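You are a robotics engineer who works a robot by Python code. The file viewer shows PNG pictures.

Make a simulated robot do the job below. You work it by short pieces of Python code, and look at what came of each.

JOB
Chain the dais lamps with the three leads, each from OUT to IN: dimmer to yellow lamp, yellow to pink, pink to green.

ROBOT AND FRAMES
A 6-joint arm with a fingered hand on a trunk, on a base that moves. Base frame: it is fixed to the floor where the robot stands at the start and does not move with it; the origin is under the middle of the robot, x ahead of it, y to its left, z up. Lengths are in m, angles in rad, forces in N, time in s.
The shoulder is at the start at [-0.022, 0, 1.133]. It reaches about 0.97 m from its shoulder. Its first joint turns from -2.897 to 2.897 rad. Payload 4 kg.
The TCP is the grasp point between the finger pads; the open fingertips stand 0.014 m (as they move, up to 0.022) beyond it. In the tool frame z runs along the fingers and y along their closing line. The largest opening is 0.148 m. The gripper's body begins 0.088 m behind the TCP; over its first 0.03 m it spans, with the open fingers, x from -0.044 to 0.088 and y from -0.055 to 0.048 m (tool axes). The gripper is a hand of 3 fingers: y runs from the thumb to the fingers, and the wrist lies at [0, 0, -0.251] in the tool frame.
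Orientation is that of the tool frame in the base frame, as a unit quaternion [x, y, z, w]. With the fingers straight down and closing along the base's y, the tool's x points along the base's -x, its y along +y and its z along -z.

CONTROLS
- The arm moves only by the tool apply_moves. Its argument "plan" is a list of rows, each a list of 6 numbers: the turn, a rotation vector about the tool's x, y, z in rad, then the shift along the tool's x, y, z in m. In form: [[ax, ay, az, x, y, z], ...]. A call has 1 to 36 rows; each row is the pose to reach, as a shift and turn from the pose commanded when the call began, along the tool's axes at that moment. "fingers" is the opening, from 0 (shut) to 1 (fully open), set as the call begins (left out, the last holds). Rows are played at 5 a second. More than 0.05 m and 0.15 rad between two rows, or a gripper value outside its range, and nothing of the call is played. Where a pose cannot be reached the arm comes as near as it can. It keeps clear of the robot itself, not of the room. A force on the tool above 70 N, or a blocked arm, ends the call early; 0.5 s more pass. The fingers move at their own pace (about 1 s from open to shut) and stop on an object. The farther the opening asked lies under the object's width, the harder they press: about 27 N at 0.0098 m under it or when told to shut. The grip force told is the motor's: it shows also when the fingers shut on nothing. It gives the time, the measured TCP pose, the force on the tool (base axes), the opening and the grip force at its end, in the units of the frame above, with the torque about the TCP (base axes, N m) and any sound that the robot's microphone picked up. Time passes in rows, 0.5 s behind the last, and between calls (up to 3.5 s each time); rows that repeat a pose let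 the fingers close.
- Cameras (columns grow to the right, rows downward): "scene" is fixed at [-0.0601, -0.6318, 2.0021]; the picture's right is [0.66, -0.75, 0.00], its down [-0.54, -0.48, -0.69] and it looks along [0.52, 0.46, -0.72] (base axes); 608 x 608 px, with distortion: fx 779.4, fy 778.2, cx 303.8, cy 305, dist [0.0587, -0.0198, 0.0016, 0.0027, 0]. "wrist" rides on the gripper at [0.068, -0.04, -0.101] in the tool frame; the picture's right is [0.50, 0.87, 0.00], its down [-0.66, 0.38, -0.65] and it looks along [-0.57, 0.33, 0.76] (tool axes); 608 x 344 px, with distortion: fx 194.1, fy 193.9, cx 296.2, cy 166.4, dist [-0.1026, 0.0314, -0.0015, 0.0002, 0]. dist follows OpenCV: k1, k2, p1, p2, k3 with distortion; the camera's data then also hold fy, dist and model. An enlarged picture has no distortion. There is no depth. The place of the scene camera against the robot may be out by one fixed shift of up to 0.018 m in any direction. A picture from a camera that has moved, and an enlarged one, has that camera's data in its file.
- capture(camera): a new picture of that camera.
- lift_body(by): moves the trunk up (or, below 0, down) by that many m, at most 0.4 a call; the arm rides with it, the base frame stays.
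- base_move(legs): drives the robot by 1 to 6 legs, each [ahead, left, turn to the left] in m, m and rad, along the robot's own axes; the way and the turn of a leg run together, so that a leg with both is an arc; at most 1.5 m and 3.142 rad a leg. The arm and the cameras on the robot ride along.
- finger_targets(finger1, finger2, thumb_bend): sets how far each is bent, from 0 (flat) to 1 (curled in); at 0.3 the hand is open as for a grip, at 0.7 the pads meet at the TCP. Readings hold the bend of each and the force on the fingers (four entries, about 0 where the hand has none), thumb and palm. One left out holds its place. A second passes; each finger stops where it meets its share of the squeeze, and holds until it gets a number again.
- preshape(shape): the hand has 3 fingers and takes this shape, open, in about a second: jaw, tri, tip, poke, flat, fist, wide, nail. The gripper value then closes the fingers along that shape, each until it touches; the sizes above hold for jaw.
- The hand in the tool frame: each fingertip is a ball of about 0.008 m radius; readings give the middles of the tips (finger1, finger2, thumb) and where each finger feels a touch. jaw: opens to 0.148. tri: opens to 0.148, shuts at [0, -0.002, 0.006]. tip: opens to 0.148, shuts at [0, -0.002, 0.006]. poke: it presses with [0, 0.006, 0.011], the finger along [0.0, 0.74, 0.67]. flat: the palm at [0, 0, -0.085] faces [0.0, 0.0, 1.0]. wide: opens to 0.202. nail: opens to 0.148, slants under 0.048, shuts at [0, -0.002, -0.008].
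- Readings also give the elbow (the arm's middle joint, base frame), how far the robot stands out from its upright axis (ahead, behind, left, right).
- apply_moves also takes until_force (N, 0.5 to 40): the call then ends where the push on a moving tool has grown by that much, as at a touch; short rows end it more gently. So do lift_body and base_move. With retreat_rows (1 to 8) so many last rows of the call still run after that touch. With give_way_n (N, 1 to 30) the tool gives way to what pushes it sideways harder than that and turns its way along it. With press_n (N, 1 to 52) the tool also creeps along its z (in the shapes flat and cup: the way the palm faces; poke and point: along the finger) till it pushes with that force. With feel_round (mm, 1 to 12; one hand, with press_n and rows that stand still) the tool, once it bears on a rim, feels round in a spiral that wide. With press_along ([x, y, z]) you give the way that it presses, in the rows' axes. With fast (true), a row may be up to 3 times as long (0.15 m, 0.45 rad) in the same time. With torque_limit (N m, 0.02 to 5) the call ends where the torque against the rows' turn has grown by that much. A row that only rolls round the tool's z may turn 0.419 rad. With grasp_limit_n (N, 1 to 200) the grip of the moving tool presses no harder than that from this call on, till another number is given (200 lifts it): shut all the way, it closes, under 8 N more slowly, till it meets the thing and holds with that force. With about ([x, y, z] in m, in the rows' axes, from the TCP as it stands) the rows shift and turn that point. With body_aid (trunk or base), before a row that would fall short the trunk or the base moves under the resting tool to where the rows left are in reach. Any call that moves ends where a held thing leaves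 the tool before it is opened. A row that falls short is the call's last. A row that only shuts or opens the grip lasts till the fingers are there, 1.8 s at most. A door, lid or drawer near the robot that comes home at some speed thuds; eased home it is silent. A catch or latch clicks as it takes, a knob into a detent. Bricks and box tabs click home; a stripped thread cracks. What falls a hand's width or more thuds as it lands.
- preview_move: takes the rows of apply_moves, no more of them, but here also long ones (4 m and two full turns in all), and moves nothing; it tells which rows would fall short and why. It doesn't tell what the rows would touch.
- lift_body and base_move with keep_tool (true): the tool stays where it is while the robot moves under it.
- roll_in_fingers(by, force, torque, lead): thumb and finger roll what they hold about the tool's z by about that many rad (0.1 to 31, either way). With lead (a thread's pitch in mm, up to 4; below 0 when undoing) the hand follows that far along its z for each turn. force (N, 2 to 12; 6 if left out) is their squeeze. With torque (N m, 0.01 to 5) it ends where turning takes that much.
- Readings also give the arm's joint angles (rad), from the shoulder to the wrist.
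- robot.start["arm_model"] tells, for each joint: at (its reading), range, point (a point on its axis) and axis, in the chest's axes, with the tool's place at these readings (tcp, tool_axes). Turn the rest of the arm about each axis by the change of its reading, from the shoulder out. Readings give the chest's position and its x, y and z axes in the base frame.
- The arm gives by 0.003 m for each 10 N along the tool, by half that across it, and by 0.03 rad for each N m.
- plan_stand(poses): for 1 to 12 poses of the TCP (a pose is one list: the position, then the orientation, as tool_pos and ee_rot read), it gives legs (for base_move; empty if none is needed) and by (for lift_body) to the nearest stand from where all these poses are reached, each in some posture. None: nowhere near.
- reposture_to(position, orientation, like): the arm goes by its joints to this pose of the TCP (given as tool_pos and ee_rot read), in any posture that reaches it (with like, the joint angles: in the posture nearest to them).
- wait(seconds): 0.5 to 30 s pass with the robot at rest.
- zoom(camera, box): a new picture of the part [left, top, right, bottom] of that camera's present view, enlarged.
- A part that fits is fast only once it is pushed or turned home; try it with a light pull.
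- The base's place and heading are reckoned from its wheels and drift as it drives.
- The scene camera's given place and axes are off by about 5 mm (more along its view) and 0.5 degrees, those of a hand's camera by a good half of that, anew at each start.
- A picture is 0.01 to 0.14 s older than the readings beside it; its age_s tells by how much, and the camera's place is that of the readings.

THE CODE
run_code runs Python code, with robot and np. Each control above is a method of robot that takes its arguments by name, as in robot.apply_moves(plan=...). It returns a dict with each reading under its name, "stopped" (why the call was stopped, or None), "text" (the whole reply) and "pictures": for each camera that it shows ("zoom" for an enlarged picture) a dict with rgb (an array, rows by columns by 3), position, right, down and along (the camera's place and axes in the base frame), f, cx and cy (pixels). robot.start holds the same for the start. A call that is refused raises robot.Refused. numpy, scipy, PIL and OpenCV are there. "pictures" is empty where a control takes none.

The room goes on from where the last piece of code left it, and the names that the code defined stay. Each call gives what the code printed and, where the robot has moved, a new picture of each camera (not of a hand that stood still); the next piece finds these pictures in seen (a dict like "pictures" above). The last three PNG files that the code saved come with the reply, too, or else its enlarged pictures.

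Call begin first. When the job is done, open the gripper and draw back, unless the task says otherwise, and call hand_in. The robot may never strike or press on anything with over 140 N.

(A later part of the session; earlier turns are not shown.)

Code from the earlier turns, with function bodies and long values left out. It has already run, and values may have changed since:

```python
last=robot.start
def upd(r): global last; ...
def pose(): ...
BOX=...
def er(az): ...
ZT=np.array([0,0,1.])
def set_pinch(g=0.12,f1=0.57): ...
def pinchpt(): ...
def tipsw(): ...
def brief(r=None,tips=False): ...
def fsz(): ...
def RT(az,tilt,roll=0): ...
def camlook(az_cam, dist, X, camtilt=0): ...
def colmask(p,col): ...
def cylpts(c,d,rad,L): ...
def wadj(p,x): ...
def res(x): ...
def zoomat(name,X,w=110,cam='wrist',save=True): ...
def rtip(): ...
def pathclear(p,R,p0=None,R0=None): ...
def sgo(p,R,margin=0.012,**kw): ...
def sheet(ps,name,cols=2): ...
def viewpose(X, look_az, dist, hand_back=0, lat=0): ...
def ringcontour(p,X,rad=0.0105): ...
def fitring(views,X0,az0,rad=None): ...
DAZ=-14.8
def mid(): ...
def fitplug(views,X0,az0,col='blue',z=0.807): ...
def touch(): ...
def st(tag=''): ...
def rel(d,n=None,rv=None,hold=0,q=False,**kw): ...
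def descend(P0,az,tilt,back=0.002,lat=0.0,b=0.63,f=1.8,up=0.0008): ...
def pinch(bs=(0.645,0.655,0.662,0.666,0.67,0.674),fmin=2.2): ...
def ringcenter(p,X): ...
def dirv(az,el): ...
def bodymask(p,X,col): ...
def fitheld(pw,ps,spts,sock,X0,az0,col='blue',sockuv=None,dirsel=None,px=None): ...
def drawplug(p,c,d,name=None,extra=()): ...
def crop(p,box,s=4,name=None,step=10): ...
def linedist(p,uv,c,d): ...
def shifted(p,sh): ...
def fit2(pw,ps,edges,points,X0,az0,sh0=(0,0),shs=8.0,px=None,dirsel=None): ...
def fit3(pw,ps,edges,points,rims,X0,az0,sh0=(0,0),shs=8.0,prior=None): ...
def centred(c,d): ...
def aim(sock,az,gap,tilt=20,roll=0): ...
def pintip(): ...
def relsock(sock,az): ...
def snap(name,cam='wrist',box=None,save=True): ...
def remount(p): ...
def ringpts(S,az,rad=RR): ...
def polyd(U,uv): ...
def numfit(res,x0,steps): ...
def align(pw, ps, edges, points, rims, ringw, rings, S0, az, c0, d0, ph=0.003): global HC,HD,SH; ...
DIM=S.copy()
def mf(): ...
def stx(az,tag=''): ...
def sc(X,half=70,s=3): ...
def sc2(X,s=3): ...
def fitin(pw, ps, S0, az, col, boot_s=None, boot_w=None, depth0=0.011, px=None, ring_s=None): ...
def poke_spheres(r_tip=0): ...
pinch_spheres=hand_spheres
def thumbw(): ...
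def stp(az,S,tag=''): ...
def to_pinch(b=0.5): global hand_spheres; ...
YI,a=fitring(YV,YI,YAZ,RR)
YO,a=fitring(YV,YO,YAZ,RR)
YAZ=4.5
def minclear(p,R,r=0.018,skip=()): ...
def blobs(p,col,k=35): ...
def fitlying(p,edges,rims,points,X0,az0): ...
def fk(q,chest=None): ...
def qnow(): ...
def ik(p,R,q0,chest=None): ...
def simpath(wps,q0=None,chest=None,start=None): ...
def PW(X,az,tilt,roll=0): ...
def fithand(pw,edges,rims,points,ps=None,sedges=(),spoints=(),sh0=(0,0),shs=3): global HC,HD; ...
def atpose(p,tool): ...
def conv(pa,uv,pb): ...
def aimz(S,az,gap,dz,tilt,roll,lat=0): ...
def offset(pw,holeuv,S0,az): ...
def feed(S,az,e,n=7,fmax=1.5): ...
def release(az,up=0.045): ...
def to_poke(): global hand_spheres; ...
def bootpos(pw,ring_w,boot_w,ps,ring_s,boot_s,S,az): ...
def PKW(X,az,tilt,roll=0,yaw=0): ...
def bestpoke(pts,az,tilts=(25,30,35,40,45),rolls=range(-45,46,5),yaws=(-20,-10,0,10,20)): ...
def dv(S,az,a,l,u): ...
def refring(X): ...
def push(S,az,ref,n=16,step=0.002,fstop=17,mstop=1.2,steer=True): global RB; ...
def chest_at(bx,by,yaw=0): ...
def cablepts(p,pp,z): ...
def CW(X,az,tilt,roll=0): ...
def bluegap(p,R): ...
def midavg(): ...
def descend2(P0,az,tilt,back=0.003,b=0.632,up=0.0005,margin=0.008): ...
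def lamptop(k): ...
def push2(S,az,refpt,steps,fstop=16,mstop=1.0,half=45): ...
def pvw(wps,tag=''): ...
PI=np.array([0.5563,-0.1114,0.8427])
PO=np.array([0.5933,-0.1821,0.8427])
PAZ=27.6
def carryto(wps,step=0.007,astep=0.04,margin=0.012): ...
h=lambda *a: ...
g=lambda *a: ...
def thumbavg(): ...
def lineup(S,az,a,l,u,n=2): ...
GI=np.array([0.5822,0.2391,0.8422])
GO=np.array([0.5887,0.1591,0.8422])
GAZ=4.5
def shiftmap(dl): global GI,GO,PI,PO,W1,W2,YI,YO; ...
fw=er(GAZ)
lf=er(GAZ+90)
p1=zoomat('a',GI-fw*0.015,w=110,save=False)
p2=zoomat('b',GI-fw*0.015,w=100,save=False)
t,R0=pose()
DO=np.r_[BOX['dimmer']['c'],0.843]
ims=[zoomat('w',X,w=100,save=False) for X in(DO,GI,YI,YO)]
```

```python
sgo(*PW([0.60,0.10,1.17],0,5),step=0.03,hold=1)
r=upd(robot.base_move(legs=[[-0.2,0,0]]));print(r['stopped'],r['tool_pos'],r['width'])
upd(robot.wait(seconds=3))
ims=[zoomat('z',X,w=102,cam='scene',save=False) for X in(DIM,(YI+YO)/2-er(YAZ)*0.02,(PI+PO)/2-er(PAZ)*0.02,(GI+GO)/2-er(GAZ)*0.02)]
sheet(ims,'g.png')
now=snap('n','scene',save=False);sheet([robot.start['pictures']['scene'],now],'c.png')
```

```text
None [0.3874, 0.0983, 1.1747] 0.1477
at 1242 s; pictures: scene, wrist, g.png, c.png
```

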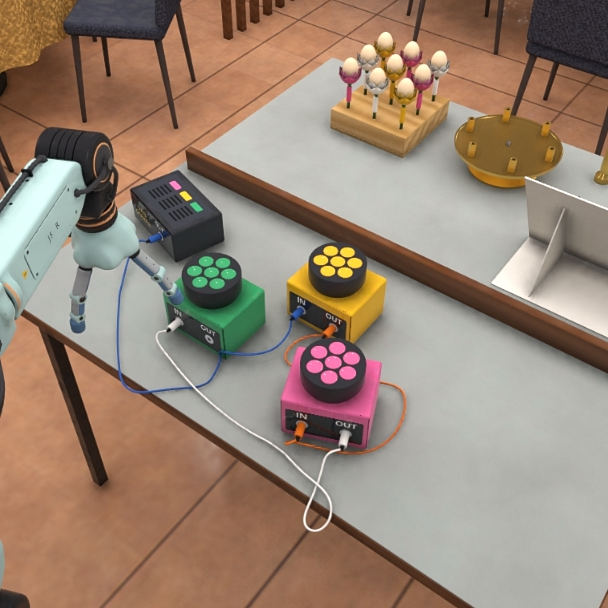

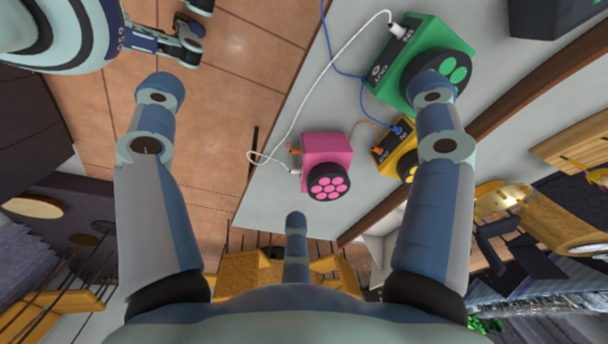

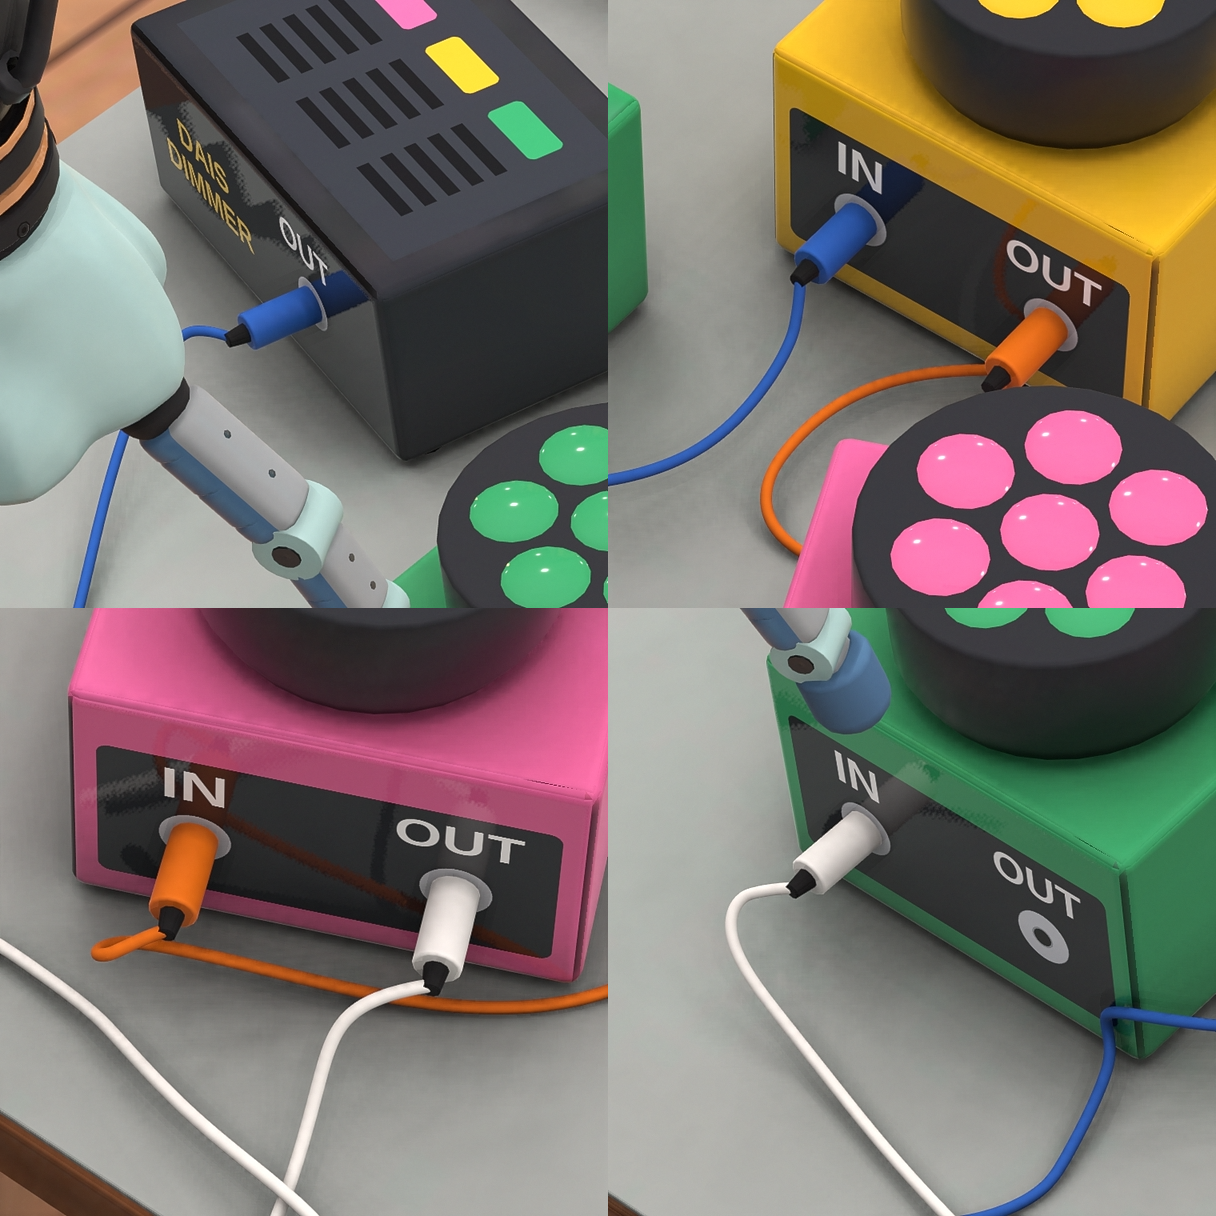

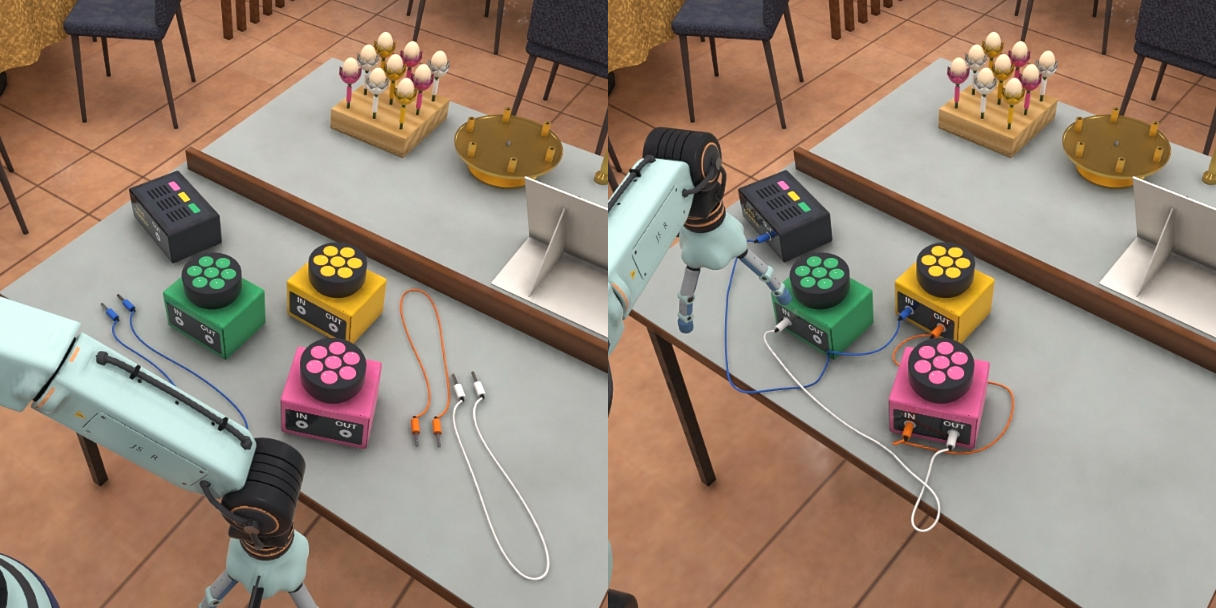

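Request:
hand_in()

```text
Handed in.
```

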